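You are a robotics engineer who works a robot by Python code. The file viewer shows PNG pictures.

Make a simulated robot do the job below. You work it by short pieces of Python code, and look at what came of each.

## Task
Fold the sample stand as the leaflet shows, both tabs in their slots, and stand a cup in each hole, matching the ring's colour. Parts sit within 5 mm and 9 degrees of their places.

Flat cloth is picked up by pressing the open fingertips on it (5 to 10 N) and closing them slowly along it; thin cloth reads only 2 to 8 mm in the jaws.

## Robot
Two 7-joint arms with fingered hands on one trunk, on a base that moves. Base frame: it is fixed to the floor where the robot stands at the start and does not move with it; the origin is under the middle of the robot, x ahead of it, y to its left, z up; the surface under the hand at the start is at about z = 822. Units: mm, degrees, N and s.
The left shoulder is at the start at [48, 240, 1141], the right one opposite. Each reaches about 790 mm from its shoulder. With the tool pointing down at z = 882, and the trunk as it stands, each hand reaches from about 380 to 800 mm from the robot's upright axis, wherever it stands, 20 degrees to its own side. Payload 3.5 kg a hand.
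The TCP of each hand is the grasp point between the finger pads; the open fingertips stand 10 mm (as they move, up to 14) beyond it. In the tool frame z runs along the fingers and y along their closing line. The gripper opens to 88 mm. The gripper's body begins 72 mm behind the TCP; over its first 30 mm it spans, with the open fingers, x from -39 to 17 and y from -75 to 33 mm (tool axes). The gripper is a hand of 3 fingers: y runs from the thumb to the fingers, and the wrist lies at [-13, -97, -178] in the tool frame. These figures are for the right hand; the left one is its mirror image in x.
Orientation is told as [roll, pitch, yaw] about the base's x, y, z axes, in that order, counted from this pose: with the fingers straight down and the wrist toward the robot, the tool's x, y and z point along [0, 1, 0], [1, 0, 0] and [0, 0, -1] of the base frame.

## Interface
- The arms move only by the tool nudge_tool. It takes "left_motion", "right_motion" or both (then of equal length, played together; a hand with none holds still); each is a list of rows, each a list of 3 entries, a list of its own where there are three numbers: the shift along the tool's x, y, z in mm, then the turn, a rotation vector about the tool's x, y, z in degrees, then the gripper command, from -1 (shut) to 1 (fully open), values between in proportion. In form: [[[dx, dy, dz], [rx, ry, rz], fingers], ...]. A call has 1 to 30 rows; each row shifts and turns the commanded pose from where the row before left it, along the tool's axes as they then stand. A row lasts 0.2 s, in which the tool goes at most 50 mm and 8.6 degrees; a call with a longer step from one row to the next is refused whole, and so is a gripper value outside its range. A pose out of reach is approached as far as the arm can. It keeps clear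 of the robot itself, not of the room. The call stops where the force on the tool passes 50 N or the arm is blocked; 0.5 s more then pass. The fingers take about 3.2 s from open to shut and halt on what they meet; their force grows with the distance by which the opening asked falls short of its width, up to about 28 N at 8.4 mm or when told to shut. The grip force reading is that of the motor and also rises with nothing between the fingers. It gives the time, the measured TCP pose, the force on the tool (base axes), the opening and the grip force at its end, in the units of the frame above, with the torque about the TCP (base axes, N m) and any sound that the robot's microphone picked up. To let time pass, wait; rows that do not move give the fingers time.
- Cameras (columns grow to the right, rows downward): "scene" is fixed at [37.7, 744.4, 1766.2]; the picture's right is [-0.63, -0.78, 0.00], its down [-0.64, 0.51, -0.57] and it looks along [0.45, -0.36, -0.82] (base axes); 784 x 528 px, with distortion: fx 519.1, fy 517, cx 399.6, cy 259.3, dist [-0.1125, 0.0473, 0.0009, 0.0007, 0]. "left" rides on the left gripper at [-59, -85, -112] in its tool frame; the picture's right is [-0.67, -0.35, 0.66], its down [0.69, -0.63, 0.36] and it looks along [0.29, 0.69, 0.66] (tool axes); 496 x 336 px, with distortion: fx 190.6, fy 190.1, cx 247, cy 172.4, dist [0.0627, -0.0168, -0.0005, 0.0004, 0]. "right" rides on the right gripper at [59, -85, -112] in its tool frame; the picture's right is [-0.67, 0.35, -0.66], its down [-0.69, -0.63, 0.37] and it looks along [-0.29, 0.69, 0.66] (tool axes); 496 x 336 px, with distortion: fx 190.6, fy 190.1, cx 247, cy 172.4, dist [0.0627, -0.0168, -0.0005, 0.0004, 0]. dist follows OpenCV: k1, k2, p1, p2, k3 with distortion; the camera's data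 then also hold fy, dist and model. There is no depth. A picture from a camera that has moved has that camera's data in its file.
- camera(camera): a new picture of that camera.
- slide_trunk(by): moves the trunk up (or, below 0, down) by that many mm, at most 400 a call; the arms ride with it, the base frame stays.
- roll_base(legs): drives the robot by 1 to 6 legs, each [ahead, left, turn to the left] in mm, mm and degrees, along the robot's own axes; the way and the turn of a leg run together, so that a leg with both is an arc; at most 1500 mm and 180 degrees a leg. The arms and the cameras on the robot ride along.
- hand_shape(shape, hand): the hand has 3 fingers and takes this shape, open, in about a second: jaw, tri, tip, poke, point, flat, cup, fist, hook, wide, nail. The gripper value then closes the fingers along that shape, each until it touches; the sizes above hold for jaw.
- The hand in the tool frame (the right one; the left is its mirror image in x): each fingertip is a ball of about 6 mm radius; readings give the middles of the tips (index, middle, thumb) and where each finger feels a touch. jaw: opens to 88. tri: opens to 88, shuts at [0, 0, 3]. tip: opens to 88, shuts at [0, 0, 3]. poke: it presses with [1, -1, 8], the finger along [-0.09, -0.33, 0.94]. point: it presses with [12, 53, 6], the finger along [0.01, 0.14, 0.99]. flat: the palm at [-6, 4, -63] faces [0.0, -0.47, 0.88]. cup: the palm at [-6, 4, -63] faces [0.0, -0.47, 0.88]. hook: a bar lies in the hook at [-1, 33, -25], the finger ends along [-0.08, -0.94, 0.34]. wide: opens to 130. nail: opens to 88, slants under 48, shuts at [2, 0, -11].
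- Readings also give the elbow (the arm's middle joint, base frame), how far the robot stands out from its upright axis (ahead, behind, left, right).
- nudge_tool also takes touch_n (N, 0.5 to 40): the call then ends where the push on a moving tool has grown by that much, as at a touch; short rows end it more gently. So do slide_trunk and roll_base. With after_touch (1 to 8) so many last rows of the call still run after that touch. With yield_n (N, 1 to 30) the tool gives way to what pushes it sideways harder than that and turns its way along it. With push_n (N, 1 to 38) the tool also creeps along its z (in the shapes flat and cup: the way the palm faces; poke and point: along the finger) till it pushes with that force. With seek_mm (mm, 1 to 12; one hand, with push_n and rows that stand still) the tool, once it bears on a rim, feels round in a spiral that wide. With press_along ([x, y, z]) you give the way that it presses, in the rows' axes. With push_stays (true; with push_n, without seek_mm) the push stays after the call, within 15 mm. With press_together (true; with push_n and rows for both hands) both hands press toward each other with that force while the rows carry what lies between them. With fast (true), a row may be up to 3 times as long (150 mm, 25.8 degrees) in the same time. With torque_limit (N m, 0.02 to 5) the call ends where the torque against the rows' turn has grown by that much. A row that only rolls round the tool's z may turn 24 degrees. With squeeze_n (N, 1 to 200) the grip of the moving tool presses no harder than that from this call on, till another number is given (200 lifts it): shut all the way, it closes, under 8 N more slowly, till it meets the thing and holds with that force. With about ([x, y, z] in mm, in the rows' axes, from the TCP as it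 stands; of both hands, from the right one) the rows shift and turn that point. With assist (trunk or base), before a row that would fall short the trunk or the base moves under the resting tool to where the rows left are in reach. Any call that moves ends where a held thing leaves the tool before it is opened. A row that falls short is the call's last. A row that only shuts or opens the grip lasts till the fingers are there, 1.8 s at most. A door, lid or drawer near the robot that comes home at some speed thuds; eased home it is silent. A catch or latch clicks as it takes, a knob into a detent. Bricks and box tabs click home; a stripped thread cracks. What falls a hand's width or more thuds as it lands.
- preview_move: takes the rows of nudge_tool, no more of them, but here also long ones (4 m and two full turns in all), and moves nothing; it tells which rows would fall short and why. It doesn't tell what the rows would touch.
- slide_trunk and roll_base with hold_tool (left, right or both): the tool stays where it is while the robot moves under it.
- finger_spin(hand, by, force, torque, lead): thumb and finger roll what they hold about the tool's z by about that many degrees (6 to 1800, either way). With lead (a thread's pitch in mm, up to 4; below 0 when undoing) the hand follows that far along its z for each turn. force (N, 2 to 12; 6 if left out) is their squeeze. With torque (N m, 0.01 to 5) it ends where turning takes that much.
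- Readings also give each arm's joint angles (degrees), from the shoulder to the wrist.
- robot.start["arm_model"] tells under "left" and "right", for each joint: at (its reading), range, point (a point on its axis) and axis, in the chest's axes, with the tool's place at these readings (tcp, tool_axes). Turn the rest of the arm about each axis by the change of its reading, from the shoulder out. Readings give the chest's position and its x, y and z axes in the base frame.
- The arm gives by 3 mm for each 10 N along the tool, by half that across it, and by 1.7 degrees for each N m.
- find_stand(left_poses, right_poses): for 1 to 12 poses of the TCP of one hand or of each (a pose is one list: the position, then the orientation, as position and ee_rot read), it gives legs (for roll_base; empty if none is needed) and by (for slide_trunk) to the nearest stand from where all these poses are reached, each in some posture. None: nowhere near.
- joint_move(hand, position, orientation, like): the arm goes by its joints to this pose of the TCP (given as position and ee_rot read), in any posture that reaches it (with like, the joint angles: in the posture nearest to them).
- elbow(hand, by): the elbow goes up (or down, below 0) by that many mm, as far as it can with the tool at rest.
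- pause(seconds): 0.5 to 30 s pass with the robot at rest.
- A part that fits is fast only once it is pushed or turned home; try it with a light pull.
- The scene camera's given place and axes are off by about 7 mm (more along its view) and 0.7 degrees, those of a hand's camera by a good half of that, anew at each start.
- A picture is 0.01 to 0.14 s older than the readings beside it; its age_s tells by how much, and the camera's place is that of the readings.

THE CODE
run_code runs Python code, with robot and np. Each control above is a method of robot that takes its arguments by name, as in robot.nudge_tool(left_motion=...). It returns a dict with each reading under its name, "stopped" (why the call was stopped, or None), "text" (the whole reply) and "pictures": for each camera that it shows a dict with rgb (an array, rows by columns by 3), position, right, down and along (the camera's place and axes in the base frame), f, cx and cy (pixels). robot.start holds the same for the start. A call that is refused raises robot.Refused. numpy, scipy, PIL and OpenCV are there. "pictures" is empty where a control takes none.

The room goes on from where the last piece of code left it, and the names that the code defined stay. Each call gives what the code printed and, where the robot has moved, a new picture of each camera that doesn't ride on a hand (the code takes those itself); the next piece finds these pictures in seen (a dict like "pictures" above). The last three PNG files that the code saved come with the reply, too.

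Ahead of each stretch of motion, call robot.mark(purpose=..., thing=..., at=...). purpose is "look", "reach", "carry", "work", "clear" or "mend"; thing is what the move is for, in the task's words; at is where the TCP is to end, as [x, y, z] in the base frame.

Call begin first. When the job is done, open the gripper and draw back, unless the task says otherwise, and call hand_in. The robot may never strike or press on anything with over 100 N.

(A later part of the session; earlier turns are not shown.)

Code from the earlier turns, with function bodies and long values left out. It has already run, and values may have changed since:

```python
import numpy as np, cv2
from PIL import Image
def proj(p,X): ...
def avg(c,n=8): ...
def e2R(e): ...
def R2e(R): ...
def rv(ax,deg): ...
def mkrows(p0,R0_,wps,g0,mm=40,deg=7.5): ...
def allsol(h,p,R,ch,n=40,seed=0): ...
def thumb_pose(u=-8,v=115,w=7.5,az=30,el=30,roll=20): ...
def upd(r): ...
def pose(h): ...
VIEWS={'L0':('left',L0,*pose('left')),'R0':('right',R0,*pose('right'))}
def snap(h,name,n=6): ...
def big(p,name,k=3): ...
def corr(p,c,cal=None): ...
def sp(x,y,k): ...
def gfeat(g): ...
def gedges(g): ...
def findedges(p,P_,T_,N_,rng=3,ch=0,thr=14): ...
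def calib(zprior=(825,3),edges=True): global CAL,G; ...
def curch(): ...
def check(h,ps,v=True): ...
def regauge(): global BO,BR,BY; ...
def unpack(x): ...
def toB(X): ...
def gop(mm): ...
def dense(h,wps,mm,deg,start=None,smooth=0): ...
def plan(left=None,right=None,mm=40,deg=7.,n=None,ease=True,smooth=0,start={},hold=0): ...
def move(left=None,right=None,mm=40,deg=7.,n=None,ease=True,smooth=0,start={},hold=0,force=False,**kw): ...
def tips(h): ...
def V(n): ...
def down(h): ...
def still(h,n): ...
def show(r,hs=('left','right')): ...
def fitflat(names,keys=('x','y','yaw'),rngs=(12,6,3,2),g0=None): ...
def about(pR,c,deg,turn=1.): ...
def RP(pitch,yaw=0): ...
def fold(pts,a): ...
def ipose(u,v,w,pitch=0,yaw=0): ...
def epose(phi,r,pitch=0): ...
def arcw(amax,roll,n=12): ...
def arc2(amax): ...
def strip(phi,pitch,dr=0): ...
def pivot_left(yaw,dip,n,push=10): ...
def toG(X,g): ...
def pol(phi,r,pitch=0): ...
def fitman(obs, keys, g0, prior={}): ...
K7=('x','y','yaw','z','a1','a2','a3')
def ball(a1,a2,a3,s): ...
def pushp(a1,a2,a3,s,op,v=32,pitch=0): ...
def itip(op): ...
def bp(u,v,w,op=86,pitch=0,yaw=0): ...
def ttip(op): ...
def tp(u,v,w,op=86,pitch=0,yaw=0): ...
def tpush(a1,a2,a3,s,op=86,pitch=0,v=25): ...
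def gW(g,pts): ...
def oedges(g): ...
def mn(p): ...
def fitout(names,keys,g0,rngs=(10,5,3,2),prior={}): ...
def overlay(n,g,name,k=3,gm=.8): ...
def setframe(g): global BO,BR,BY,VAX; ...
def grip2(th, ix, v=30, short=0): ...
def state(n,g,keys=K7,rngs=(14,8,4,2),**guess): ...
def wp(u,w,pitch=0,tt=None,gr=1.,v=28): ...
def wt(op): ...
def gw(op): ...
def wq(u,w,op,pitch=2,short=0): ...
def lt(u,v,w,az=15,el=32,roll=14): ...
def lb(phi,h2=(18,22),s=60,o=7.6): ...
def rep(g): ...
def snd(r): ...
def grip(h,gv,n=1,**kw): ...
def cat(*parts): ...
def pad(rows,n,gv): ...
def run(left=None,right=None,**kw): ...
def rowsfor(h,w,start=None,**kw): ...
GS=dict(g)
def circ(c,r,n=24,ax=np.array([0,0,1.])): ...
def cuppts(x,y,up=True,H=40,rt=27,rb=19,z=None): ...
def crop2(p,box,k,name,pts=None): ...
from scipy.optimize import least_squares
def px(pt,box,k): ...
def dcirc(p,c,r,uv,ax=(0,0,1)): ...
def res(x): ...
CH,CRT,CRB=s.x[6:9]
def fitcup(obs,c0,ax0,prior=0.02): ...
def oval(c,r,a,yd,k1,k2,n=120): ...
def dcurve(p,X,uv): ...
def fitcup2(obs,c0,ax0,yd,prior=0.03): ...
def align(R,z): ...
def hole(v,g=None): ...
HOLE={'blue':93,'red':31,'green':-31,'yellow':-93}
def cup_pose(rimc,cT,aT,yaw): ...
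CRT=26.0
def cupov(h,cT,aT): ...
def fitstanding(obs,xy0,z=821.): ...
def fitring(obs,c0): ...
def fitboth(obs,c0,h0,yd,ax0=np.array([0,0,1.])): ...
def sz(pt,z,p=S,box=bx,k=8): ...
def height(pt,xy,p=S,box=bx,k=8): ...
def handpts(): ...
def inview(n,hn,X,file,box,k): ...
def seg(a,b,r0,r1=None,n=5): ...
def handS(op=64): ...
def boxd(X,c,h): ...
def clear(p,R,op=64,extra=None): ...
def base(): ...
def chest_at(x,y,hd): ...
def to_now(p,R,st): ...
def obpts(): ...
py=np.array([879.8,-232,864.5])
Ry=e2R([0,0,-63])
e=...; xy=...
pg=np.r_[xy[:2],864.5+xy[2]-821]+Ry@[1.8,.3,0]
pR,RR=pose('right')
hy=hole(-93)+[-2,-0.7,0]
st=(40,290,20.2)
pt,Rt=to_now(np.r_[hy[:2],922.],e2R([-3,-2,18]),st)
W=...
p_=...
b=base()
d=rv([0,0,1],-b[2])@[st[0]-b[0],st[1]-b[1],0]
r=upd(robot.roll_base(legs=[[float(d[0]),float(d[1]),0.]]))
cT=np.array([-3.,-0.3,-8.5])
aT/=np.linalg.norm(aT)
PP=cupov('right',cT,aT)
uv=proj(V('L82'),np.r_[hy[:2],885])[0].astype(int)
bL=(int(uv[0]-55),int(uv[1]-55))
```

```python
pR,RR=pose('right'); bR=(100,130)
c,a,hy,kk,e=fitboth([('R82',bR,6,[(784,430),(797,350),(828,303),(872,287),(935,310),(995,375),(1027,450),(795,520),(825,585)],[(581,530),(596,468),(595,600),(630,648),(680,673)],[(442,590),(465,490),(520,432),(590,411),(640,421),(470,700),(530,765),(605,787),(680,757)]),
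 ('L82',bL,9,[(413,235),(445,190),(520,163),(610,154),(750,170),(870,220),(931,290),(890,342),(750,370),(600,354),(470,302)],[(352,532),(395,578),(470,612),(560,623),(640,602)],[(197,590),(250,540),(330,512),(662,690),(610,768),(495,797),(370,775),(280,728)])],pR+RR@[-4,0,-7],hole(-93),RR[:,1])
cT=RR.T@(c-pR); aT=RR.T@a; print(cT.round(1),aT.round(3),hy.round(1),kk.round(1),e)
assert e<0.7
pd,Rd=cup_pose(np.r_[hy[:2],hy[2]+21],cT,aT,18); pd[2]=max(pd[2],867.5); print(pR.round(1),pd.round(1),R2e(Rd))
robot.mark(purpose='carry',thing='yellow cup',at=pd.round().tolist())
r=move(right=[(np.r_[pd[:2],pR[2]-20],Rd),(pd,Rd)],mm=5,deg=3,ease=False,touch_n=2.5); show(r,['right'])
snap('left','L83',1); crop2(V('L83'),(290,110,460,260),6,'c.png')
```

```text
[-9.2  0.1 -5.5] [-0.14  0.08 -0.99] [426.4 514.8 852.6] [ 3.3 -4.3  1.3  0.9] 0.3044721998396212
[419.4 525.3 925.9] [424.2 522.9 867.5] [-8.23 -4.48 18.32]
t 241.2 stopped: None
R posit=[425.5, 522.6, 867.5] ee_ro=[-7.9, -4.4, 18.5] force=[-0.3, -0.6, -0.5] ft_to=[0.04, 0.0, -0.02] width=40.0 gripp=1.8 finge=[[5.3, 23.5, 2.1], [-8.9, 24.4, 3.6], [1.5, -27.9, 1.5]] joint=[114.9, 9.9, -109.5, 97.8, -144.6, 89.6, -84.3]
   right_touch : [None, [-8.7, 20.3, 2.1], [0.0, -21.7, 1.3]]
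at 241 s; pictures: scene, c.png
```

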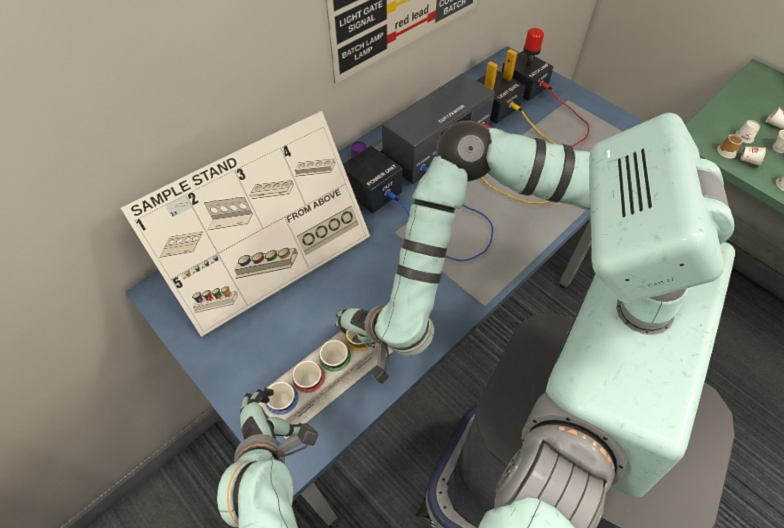

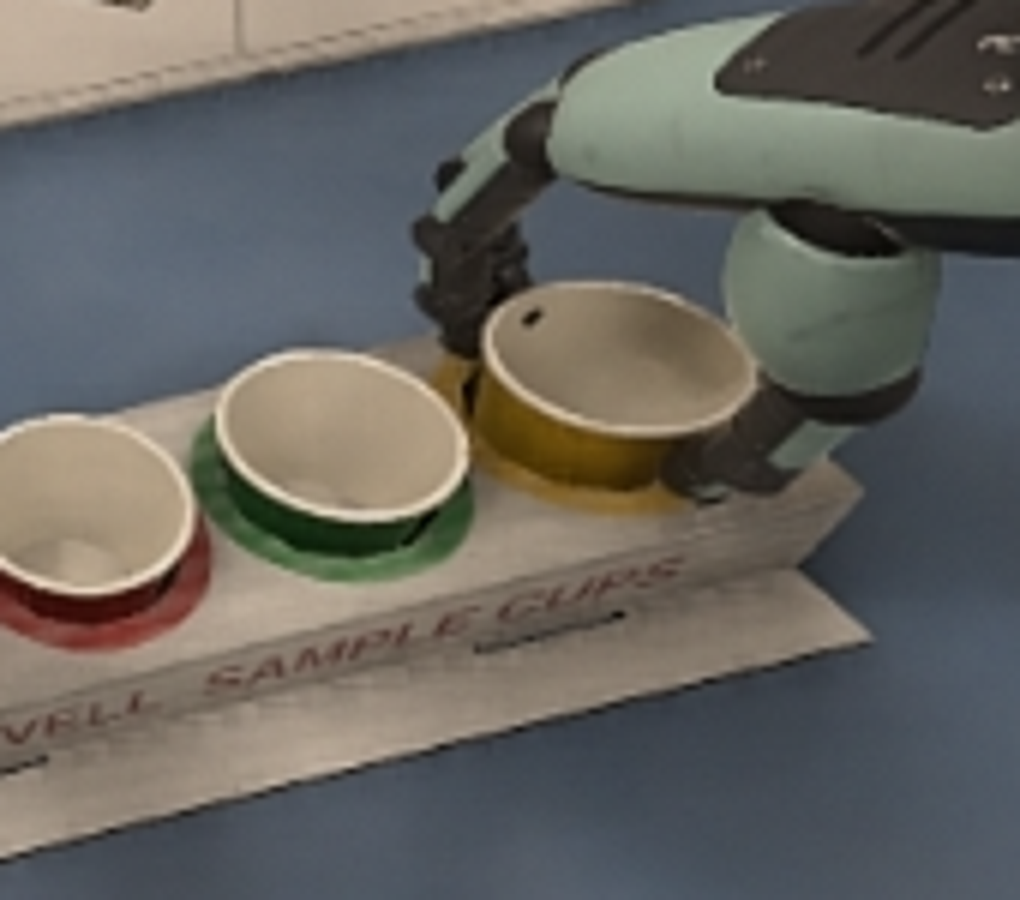

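```python
pR,RR=pose('right'); pe=np.array([405,470,975.])
robot.mark(purpose='clear',thing='yellow cup',at=pe.tolist())
r=grip('right',gw(70),1); show(r,['right'])
rr=rowsfor('right',[(pR+[0,0,36],RR,gw(72)),(pe,e2R([0,0,15]),gw(88))],mm=22,smooth=0.4)
r=run(right=rr); show(r,['left','right']); print(snd(r))
snap('left','L84',8); snap('right','R84',8); VIEWS['S84']=('scene',avg('scene',8),None,None)
crop2(V('L84'),(230,110,460,290),5,'l.png'); crop2(V('R84'),(0,0,300,260),4,'r.png'); crop2(V('S84'),(235,295,415,450),6,'s.png')
```

```text
t 242.5 stopped: None
R posit=[424.4, 521.5, 865.2] ee_ro=[-7.9, -4.4, 18.5] force=[0.4, 0.1, -0.1] ft_to=[-0.02, -0.02, 0.01] width=67.7 gripp=0.1 finge=[[4.6, 41.1, 2.9], [-9.2, 41.5, 3.5], [0.1, -42.3, 2.5]] joint=[114.9, 9.8, -109.5, 97.9, -144.7, 89.7, -84.2]
   left_mean force : [0.08, -0.1, -0.01]
   right_mean force : [-0.02, -0.19, 0.18]
t 244.3 stopped: None
L posit=[349.3, 714.2, 964.6] ee_ro=[-35.0, 0.1, 12.2] force=[0.1, 0.6, -0.2] ft_to=[0.0, 0.0, 0.02] width=71.0 gripp=0.0 finge=[[-4.5, 41.2, 4.1], [10.3, 41.1, 3.2], [0.2, -42.1, 2.6]] joint=[13.5, 92.2, -13.2, 119.9, 113.7, -39.7, 38.6]
R posit=[406.7, 469.8, 977.6] ee_ro=[-0.1, -0.4, 15.0] force=[0.8, 1.0, -0.3] ft_to=[0.01, 0.03, -0.01] width=83.7 gripp=0.0 finge=[[5.3, 50.2, 1.5], [-9.5, 49.7, 2.8], [0.1, -50.3, 1.1]] joint=[123.2, 29.9, -98.8, 118.6, -137.1, 92.7, -83.2]
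[]
at 244 s; pictures: scene, l.png, r.png, s.png
```

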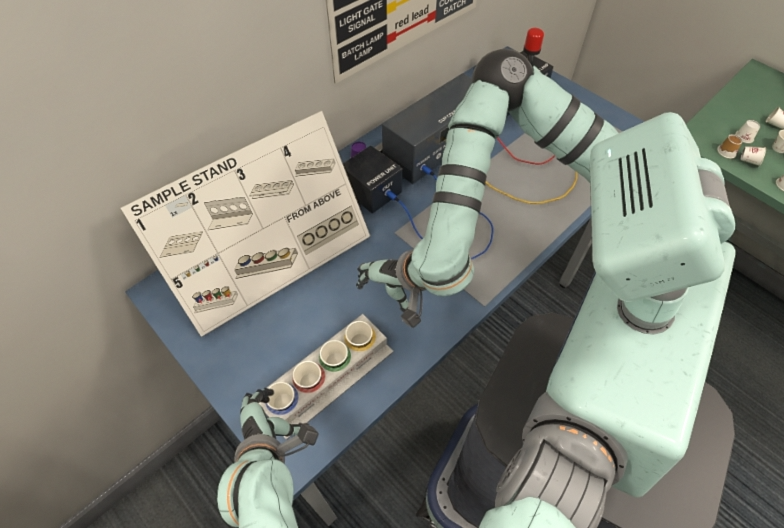

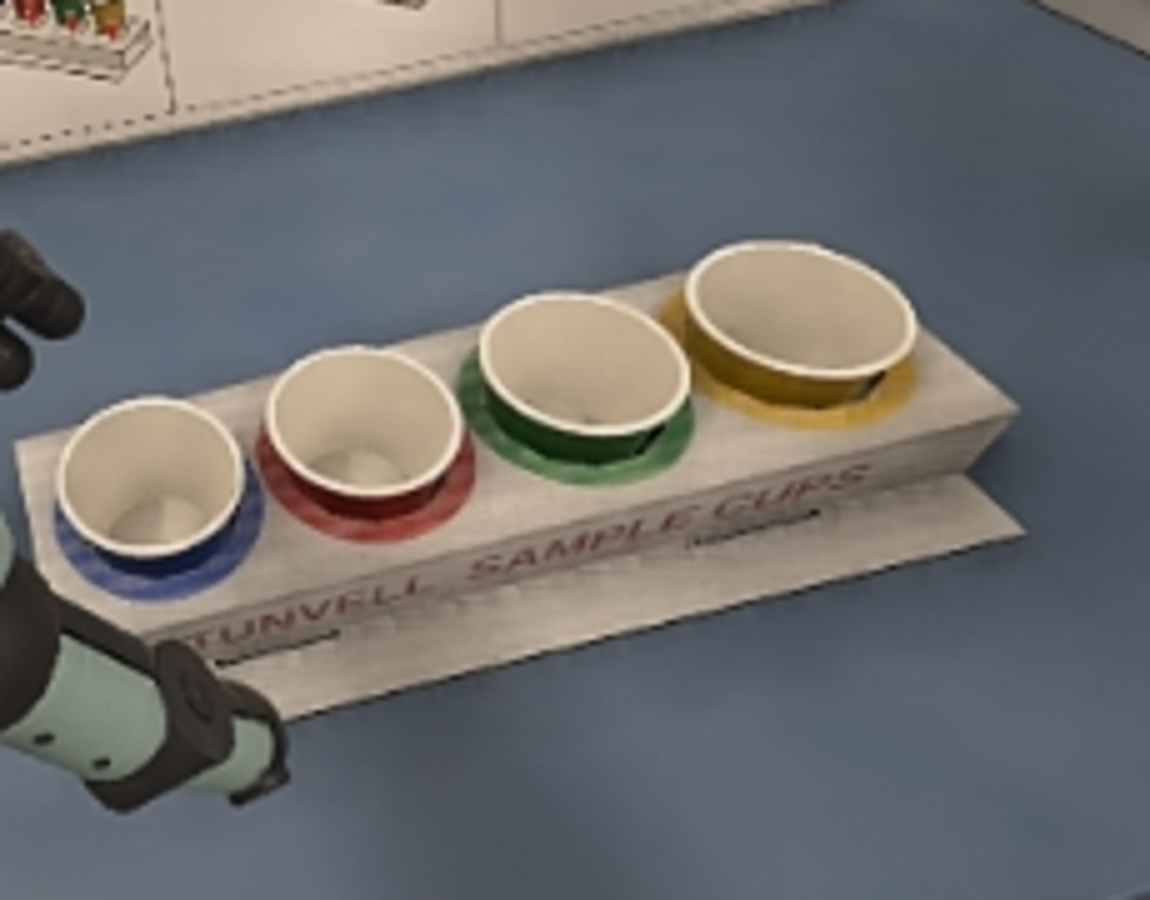

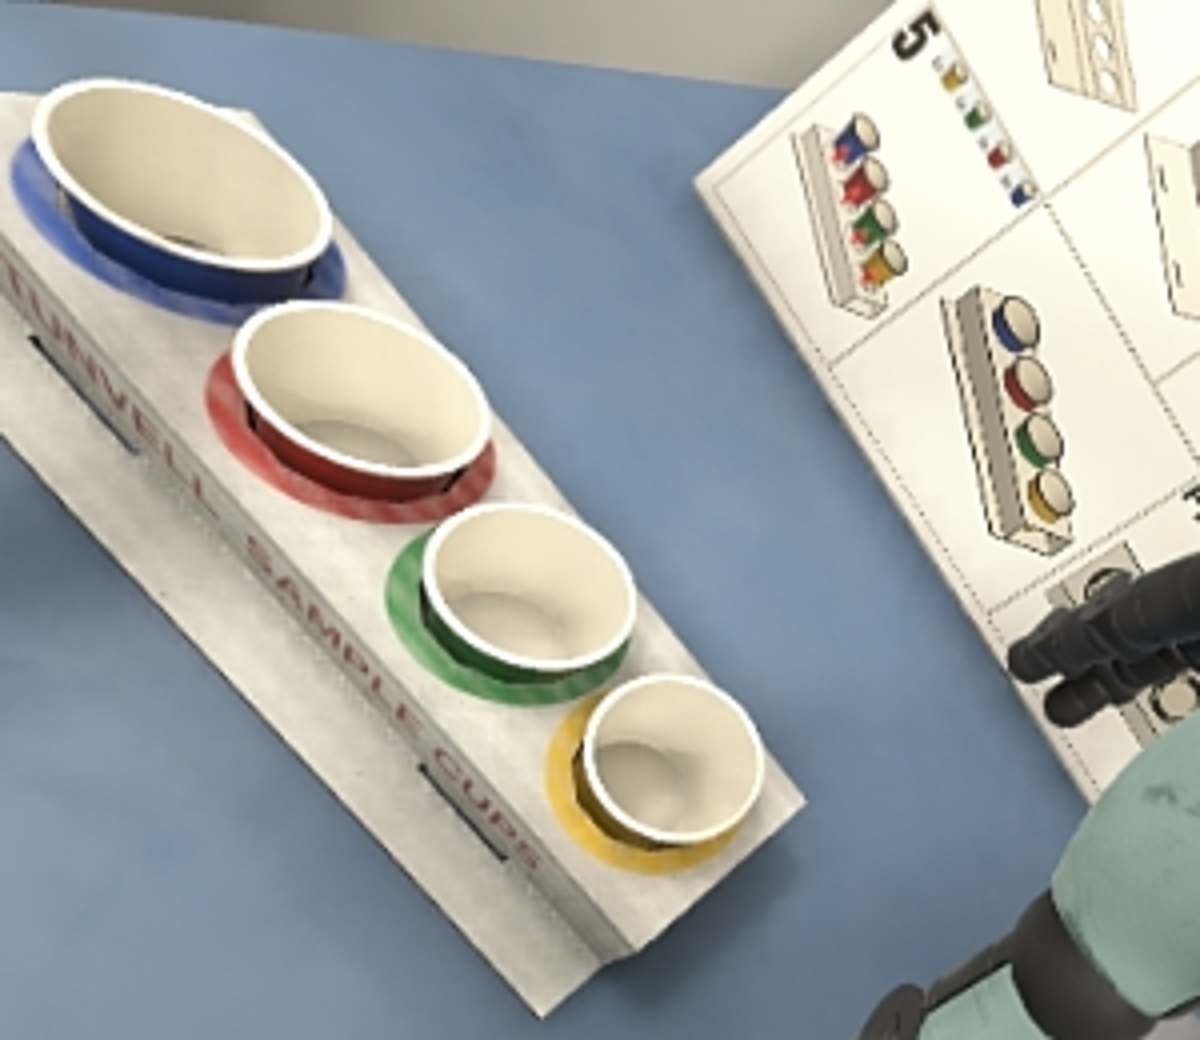

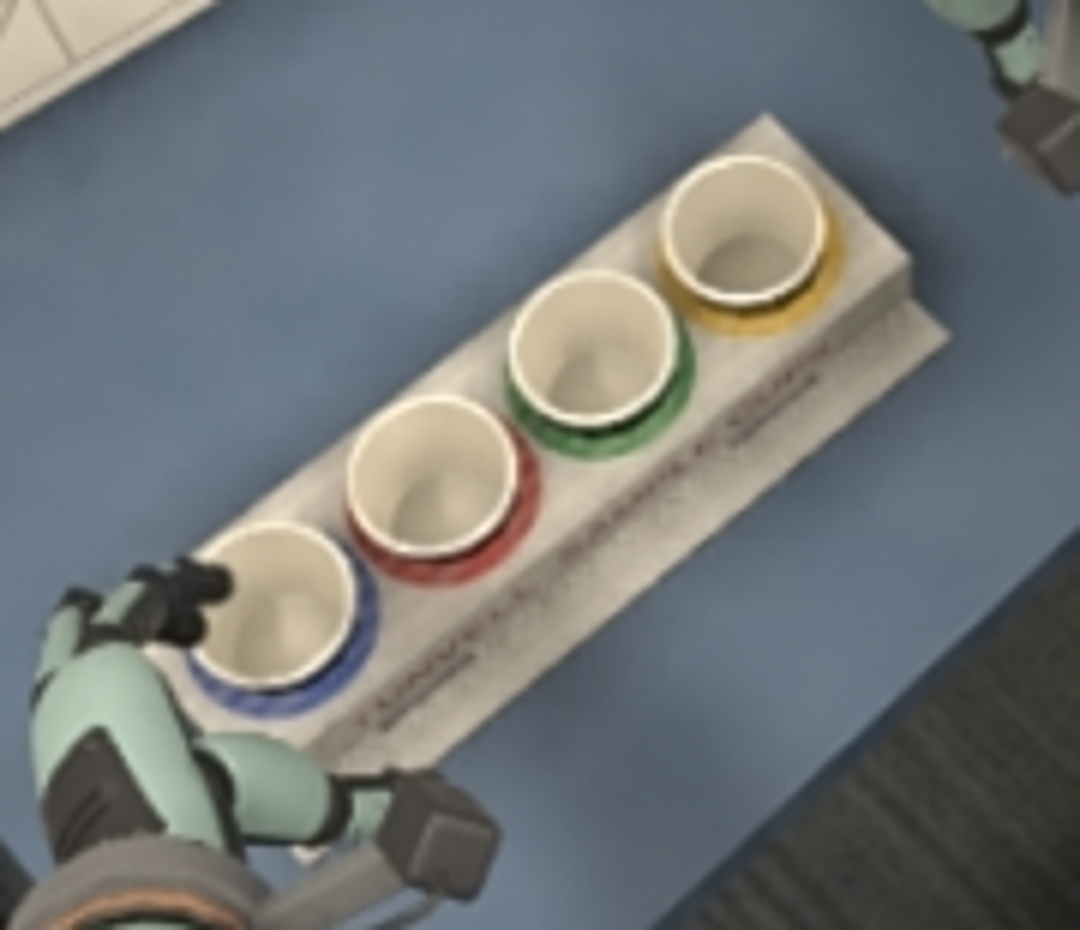

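```python
from scipy.ndimage import map_coordinates
gF=fitout(['R84'],K7,dict(GS,x=458),rngs=(6,4,2)); gF2=fitout(['L84'],K7,dict(GS,x=458),rngs=(6,4,2))
bL=(230,110); bR=(0,0)
D={'blue':([(55,485),(85,424),(160,396),(225,425),(246,478),(220,535),(145,560),(78,535)],[(53,520),(80,575),(150,602),(230,572),(264,505)],
           [(31,128),(55,90),(110,79),(220,108),(305,170),(333,225),(310,262),(255,272),(150,245),(60,180)],[(9,178),(40,230),(110,285),(200,320),(347,280)]),
 'red':([(264,412),(292,365),(350,345),(430,368),(465,428),(440,480),(375,498),(295,472)],[(255,455),(290,515),(375,543),(450,520),(477,465)],
           [(232,352),(255,312),(315,299),(410,322),(475,378),(493,425),(470,465),(410,478),(315,455),(248,398)],[(205,398),(240,455),(310,503),(400,524),(470,505),(496,465)]),
 'green':([(478,345),(502,305),(560,291),(645,312),(692,375),(672,420),(605,437),(515,410)],[(458,392),(495,450),(595,486),(670,468),(695,425)],
           [(422,570),(450,520),(512,502),(595,528),(637,600),(615,653),(550,671),(462,642)],[(385,598),(405,655),(465,695),(530,705),(600,688)]),
 'yellow':([(683,290),(710,252),(775,239),(865,263),(918,325),(895,365),(830,379),(730,348)],[(661,320),(720,403),(820,429),(890,415),(917,380)],
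           [(582,752),(608,697),(672,674),(740,700),(766,765),(742,822),(680,844),(608,817)],[(546,780),(572,842),(650,874),(715,855),(565,718)])}
names=list(D)
def f(x):
    out=[.05*x[-2],.05*x[-1]]; o=x[-2:]
    for i,nm in enumerate(names):
        y=x[8*i:8*i+8]; h=hole(HOLE[nm],gF)+y[:3]; c=h+[0,0,15]+y[3:6]; a=[y[6]/57.3,y[7]/57.3,1]
        out+=dcirc(V('L84'),c,CRT,[px(q,bL,5)+o for q in D[nm][0]],a)+dcirc(V('L84'),h,30.3,[px(q,bL,5)+o for q in D[nm][1]])
        out+=dcirc(V('R84'),c,CRT,[px(q,bR,4) for q in D[nm][2]],a)+dcirc(V('R84'),h,30.3,[px(q,bR,4) for q in D[nm][3]])
    return np.array(out)
s=least_squares(f,np.zeros(34),jac=lambda x:np.stack([(f(x+e*.2)-f(x-e*.2))/.4 for e in np.eye(34)],1),max_nfev=12)
for i,nm in enumerate(names):
    y=s.x[8*i:8*i+8]; print(nm,'ring',y[:3].round(1),'rim rel',(y[3:6]+[0,0,15]).round(1),'tilt',y[6:].round(1))
print(s.x[-2:].round(1),np.abs(s.fun).mean())
for h in ['left','right']: print(h,min(np.linalg.norm(t-(hole(v,gF)+[0,0,17])) for t in tips(h) for v in HOLE.values()).round())
a0=VIEWS['S0'][1]['rgb']; a1=VIEWS['S84'][1]['rgb']
Image.fromarray(np.vstack([a0[0:300,330:784],a1[0:300,330:784]])).resize((908,1200)).save('s.png')
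```

```text
['R84'] {'x': 456.7, 'y': 611.1, 'yaw': 2.8, 'z': 821.9, 'a1': 89.0, 'a2': 91.0, 'a3': 92.9} med 0.13 151
['L84'] {'x': 457.7, 'y': 611.2, 'yaw': 2.7, 'z': 826.6, 'a1': 87.0, 'a2': 95.8, 'a3': 91.5} med 0.23 166
blue ring [-0.4 -0.9  1.6] rim rel [ 0.3  0.4 15. ] tilt [-1.3 -1. ]
red ring [-0.3 -0.3  1.9] rim rel [ 0.3  0.5 15.2] tilt [-1.6 -1.6]
green ring [-0.9 -0.5  1.5] rim rel [ 1.4 -0.1 15.3] tilt [-2.8  0.1]
yellow ring [-0.8 -0.1  1.8] rim rel [ 1.4  0.4 15.2] tilt [-2.8  0.4]
[1.3 1.5] 0.2505742969671242
left 96.0
right 115.0
at 244 s; pictures: s.png
```

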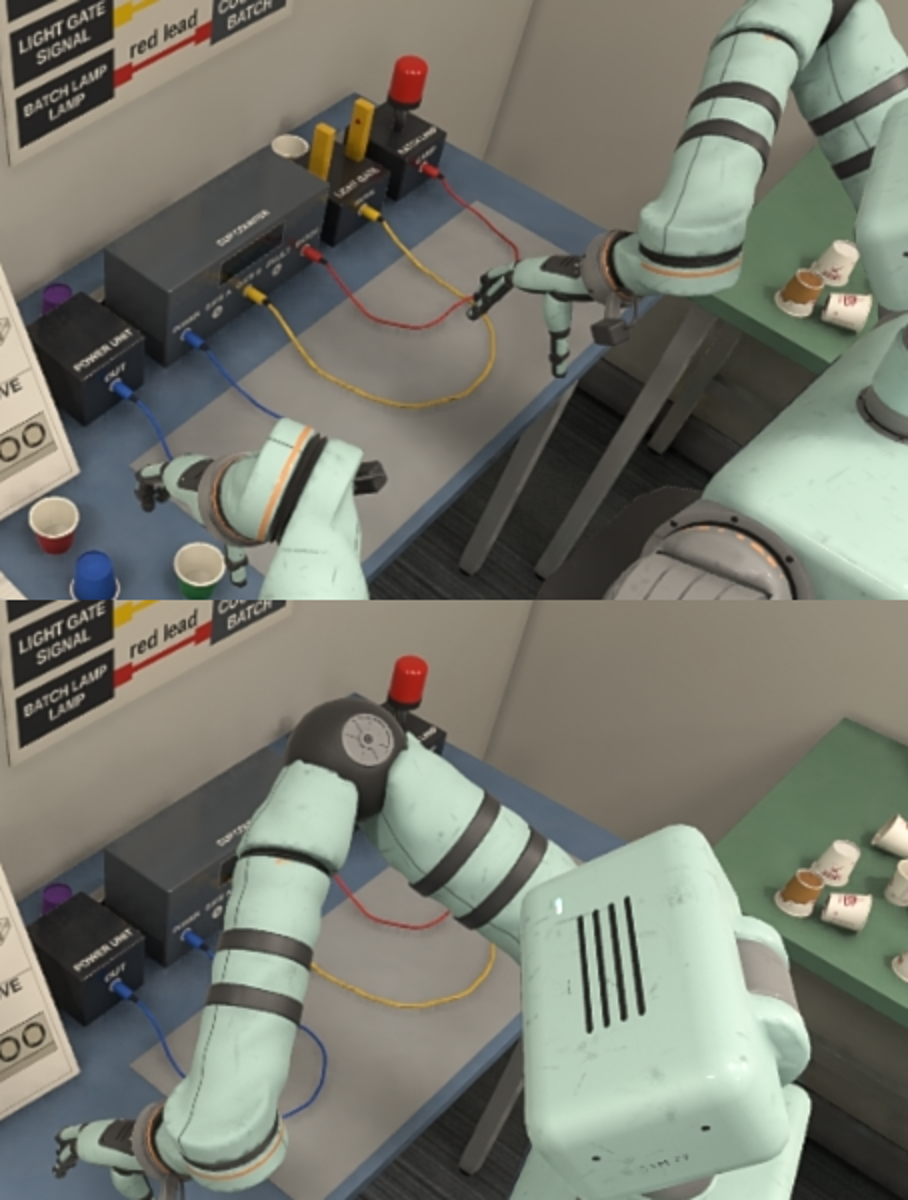

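Request:
hand_in()

```text
Handed in.
```

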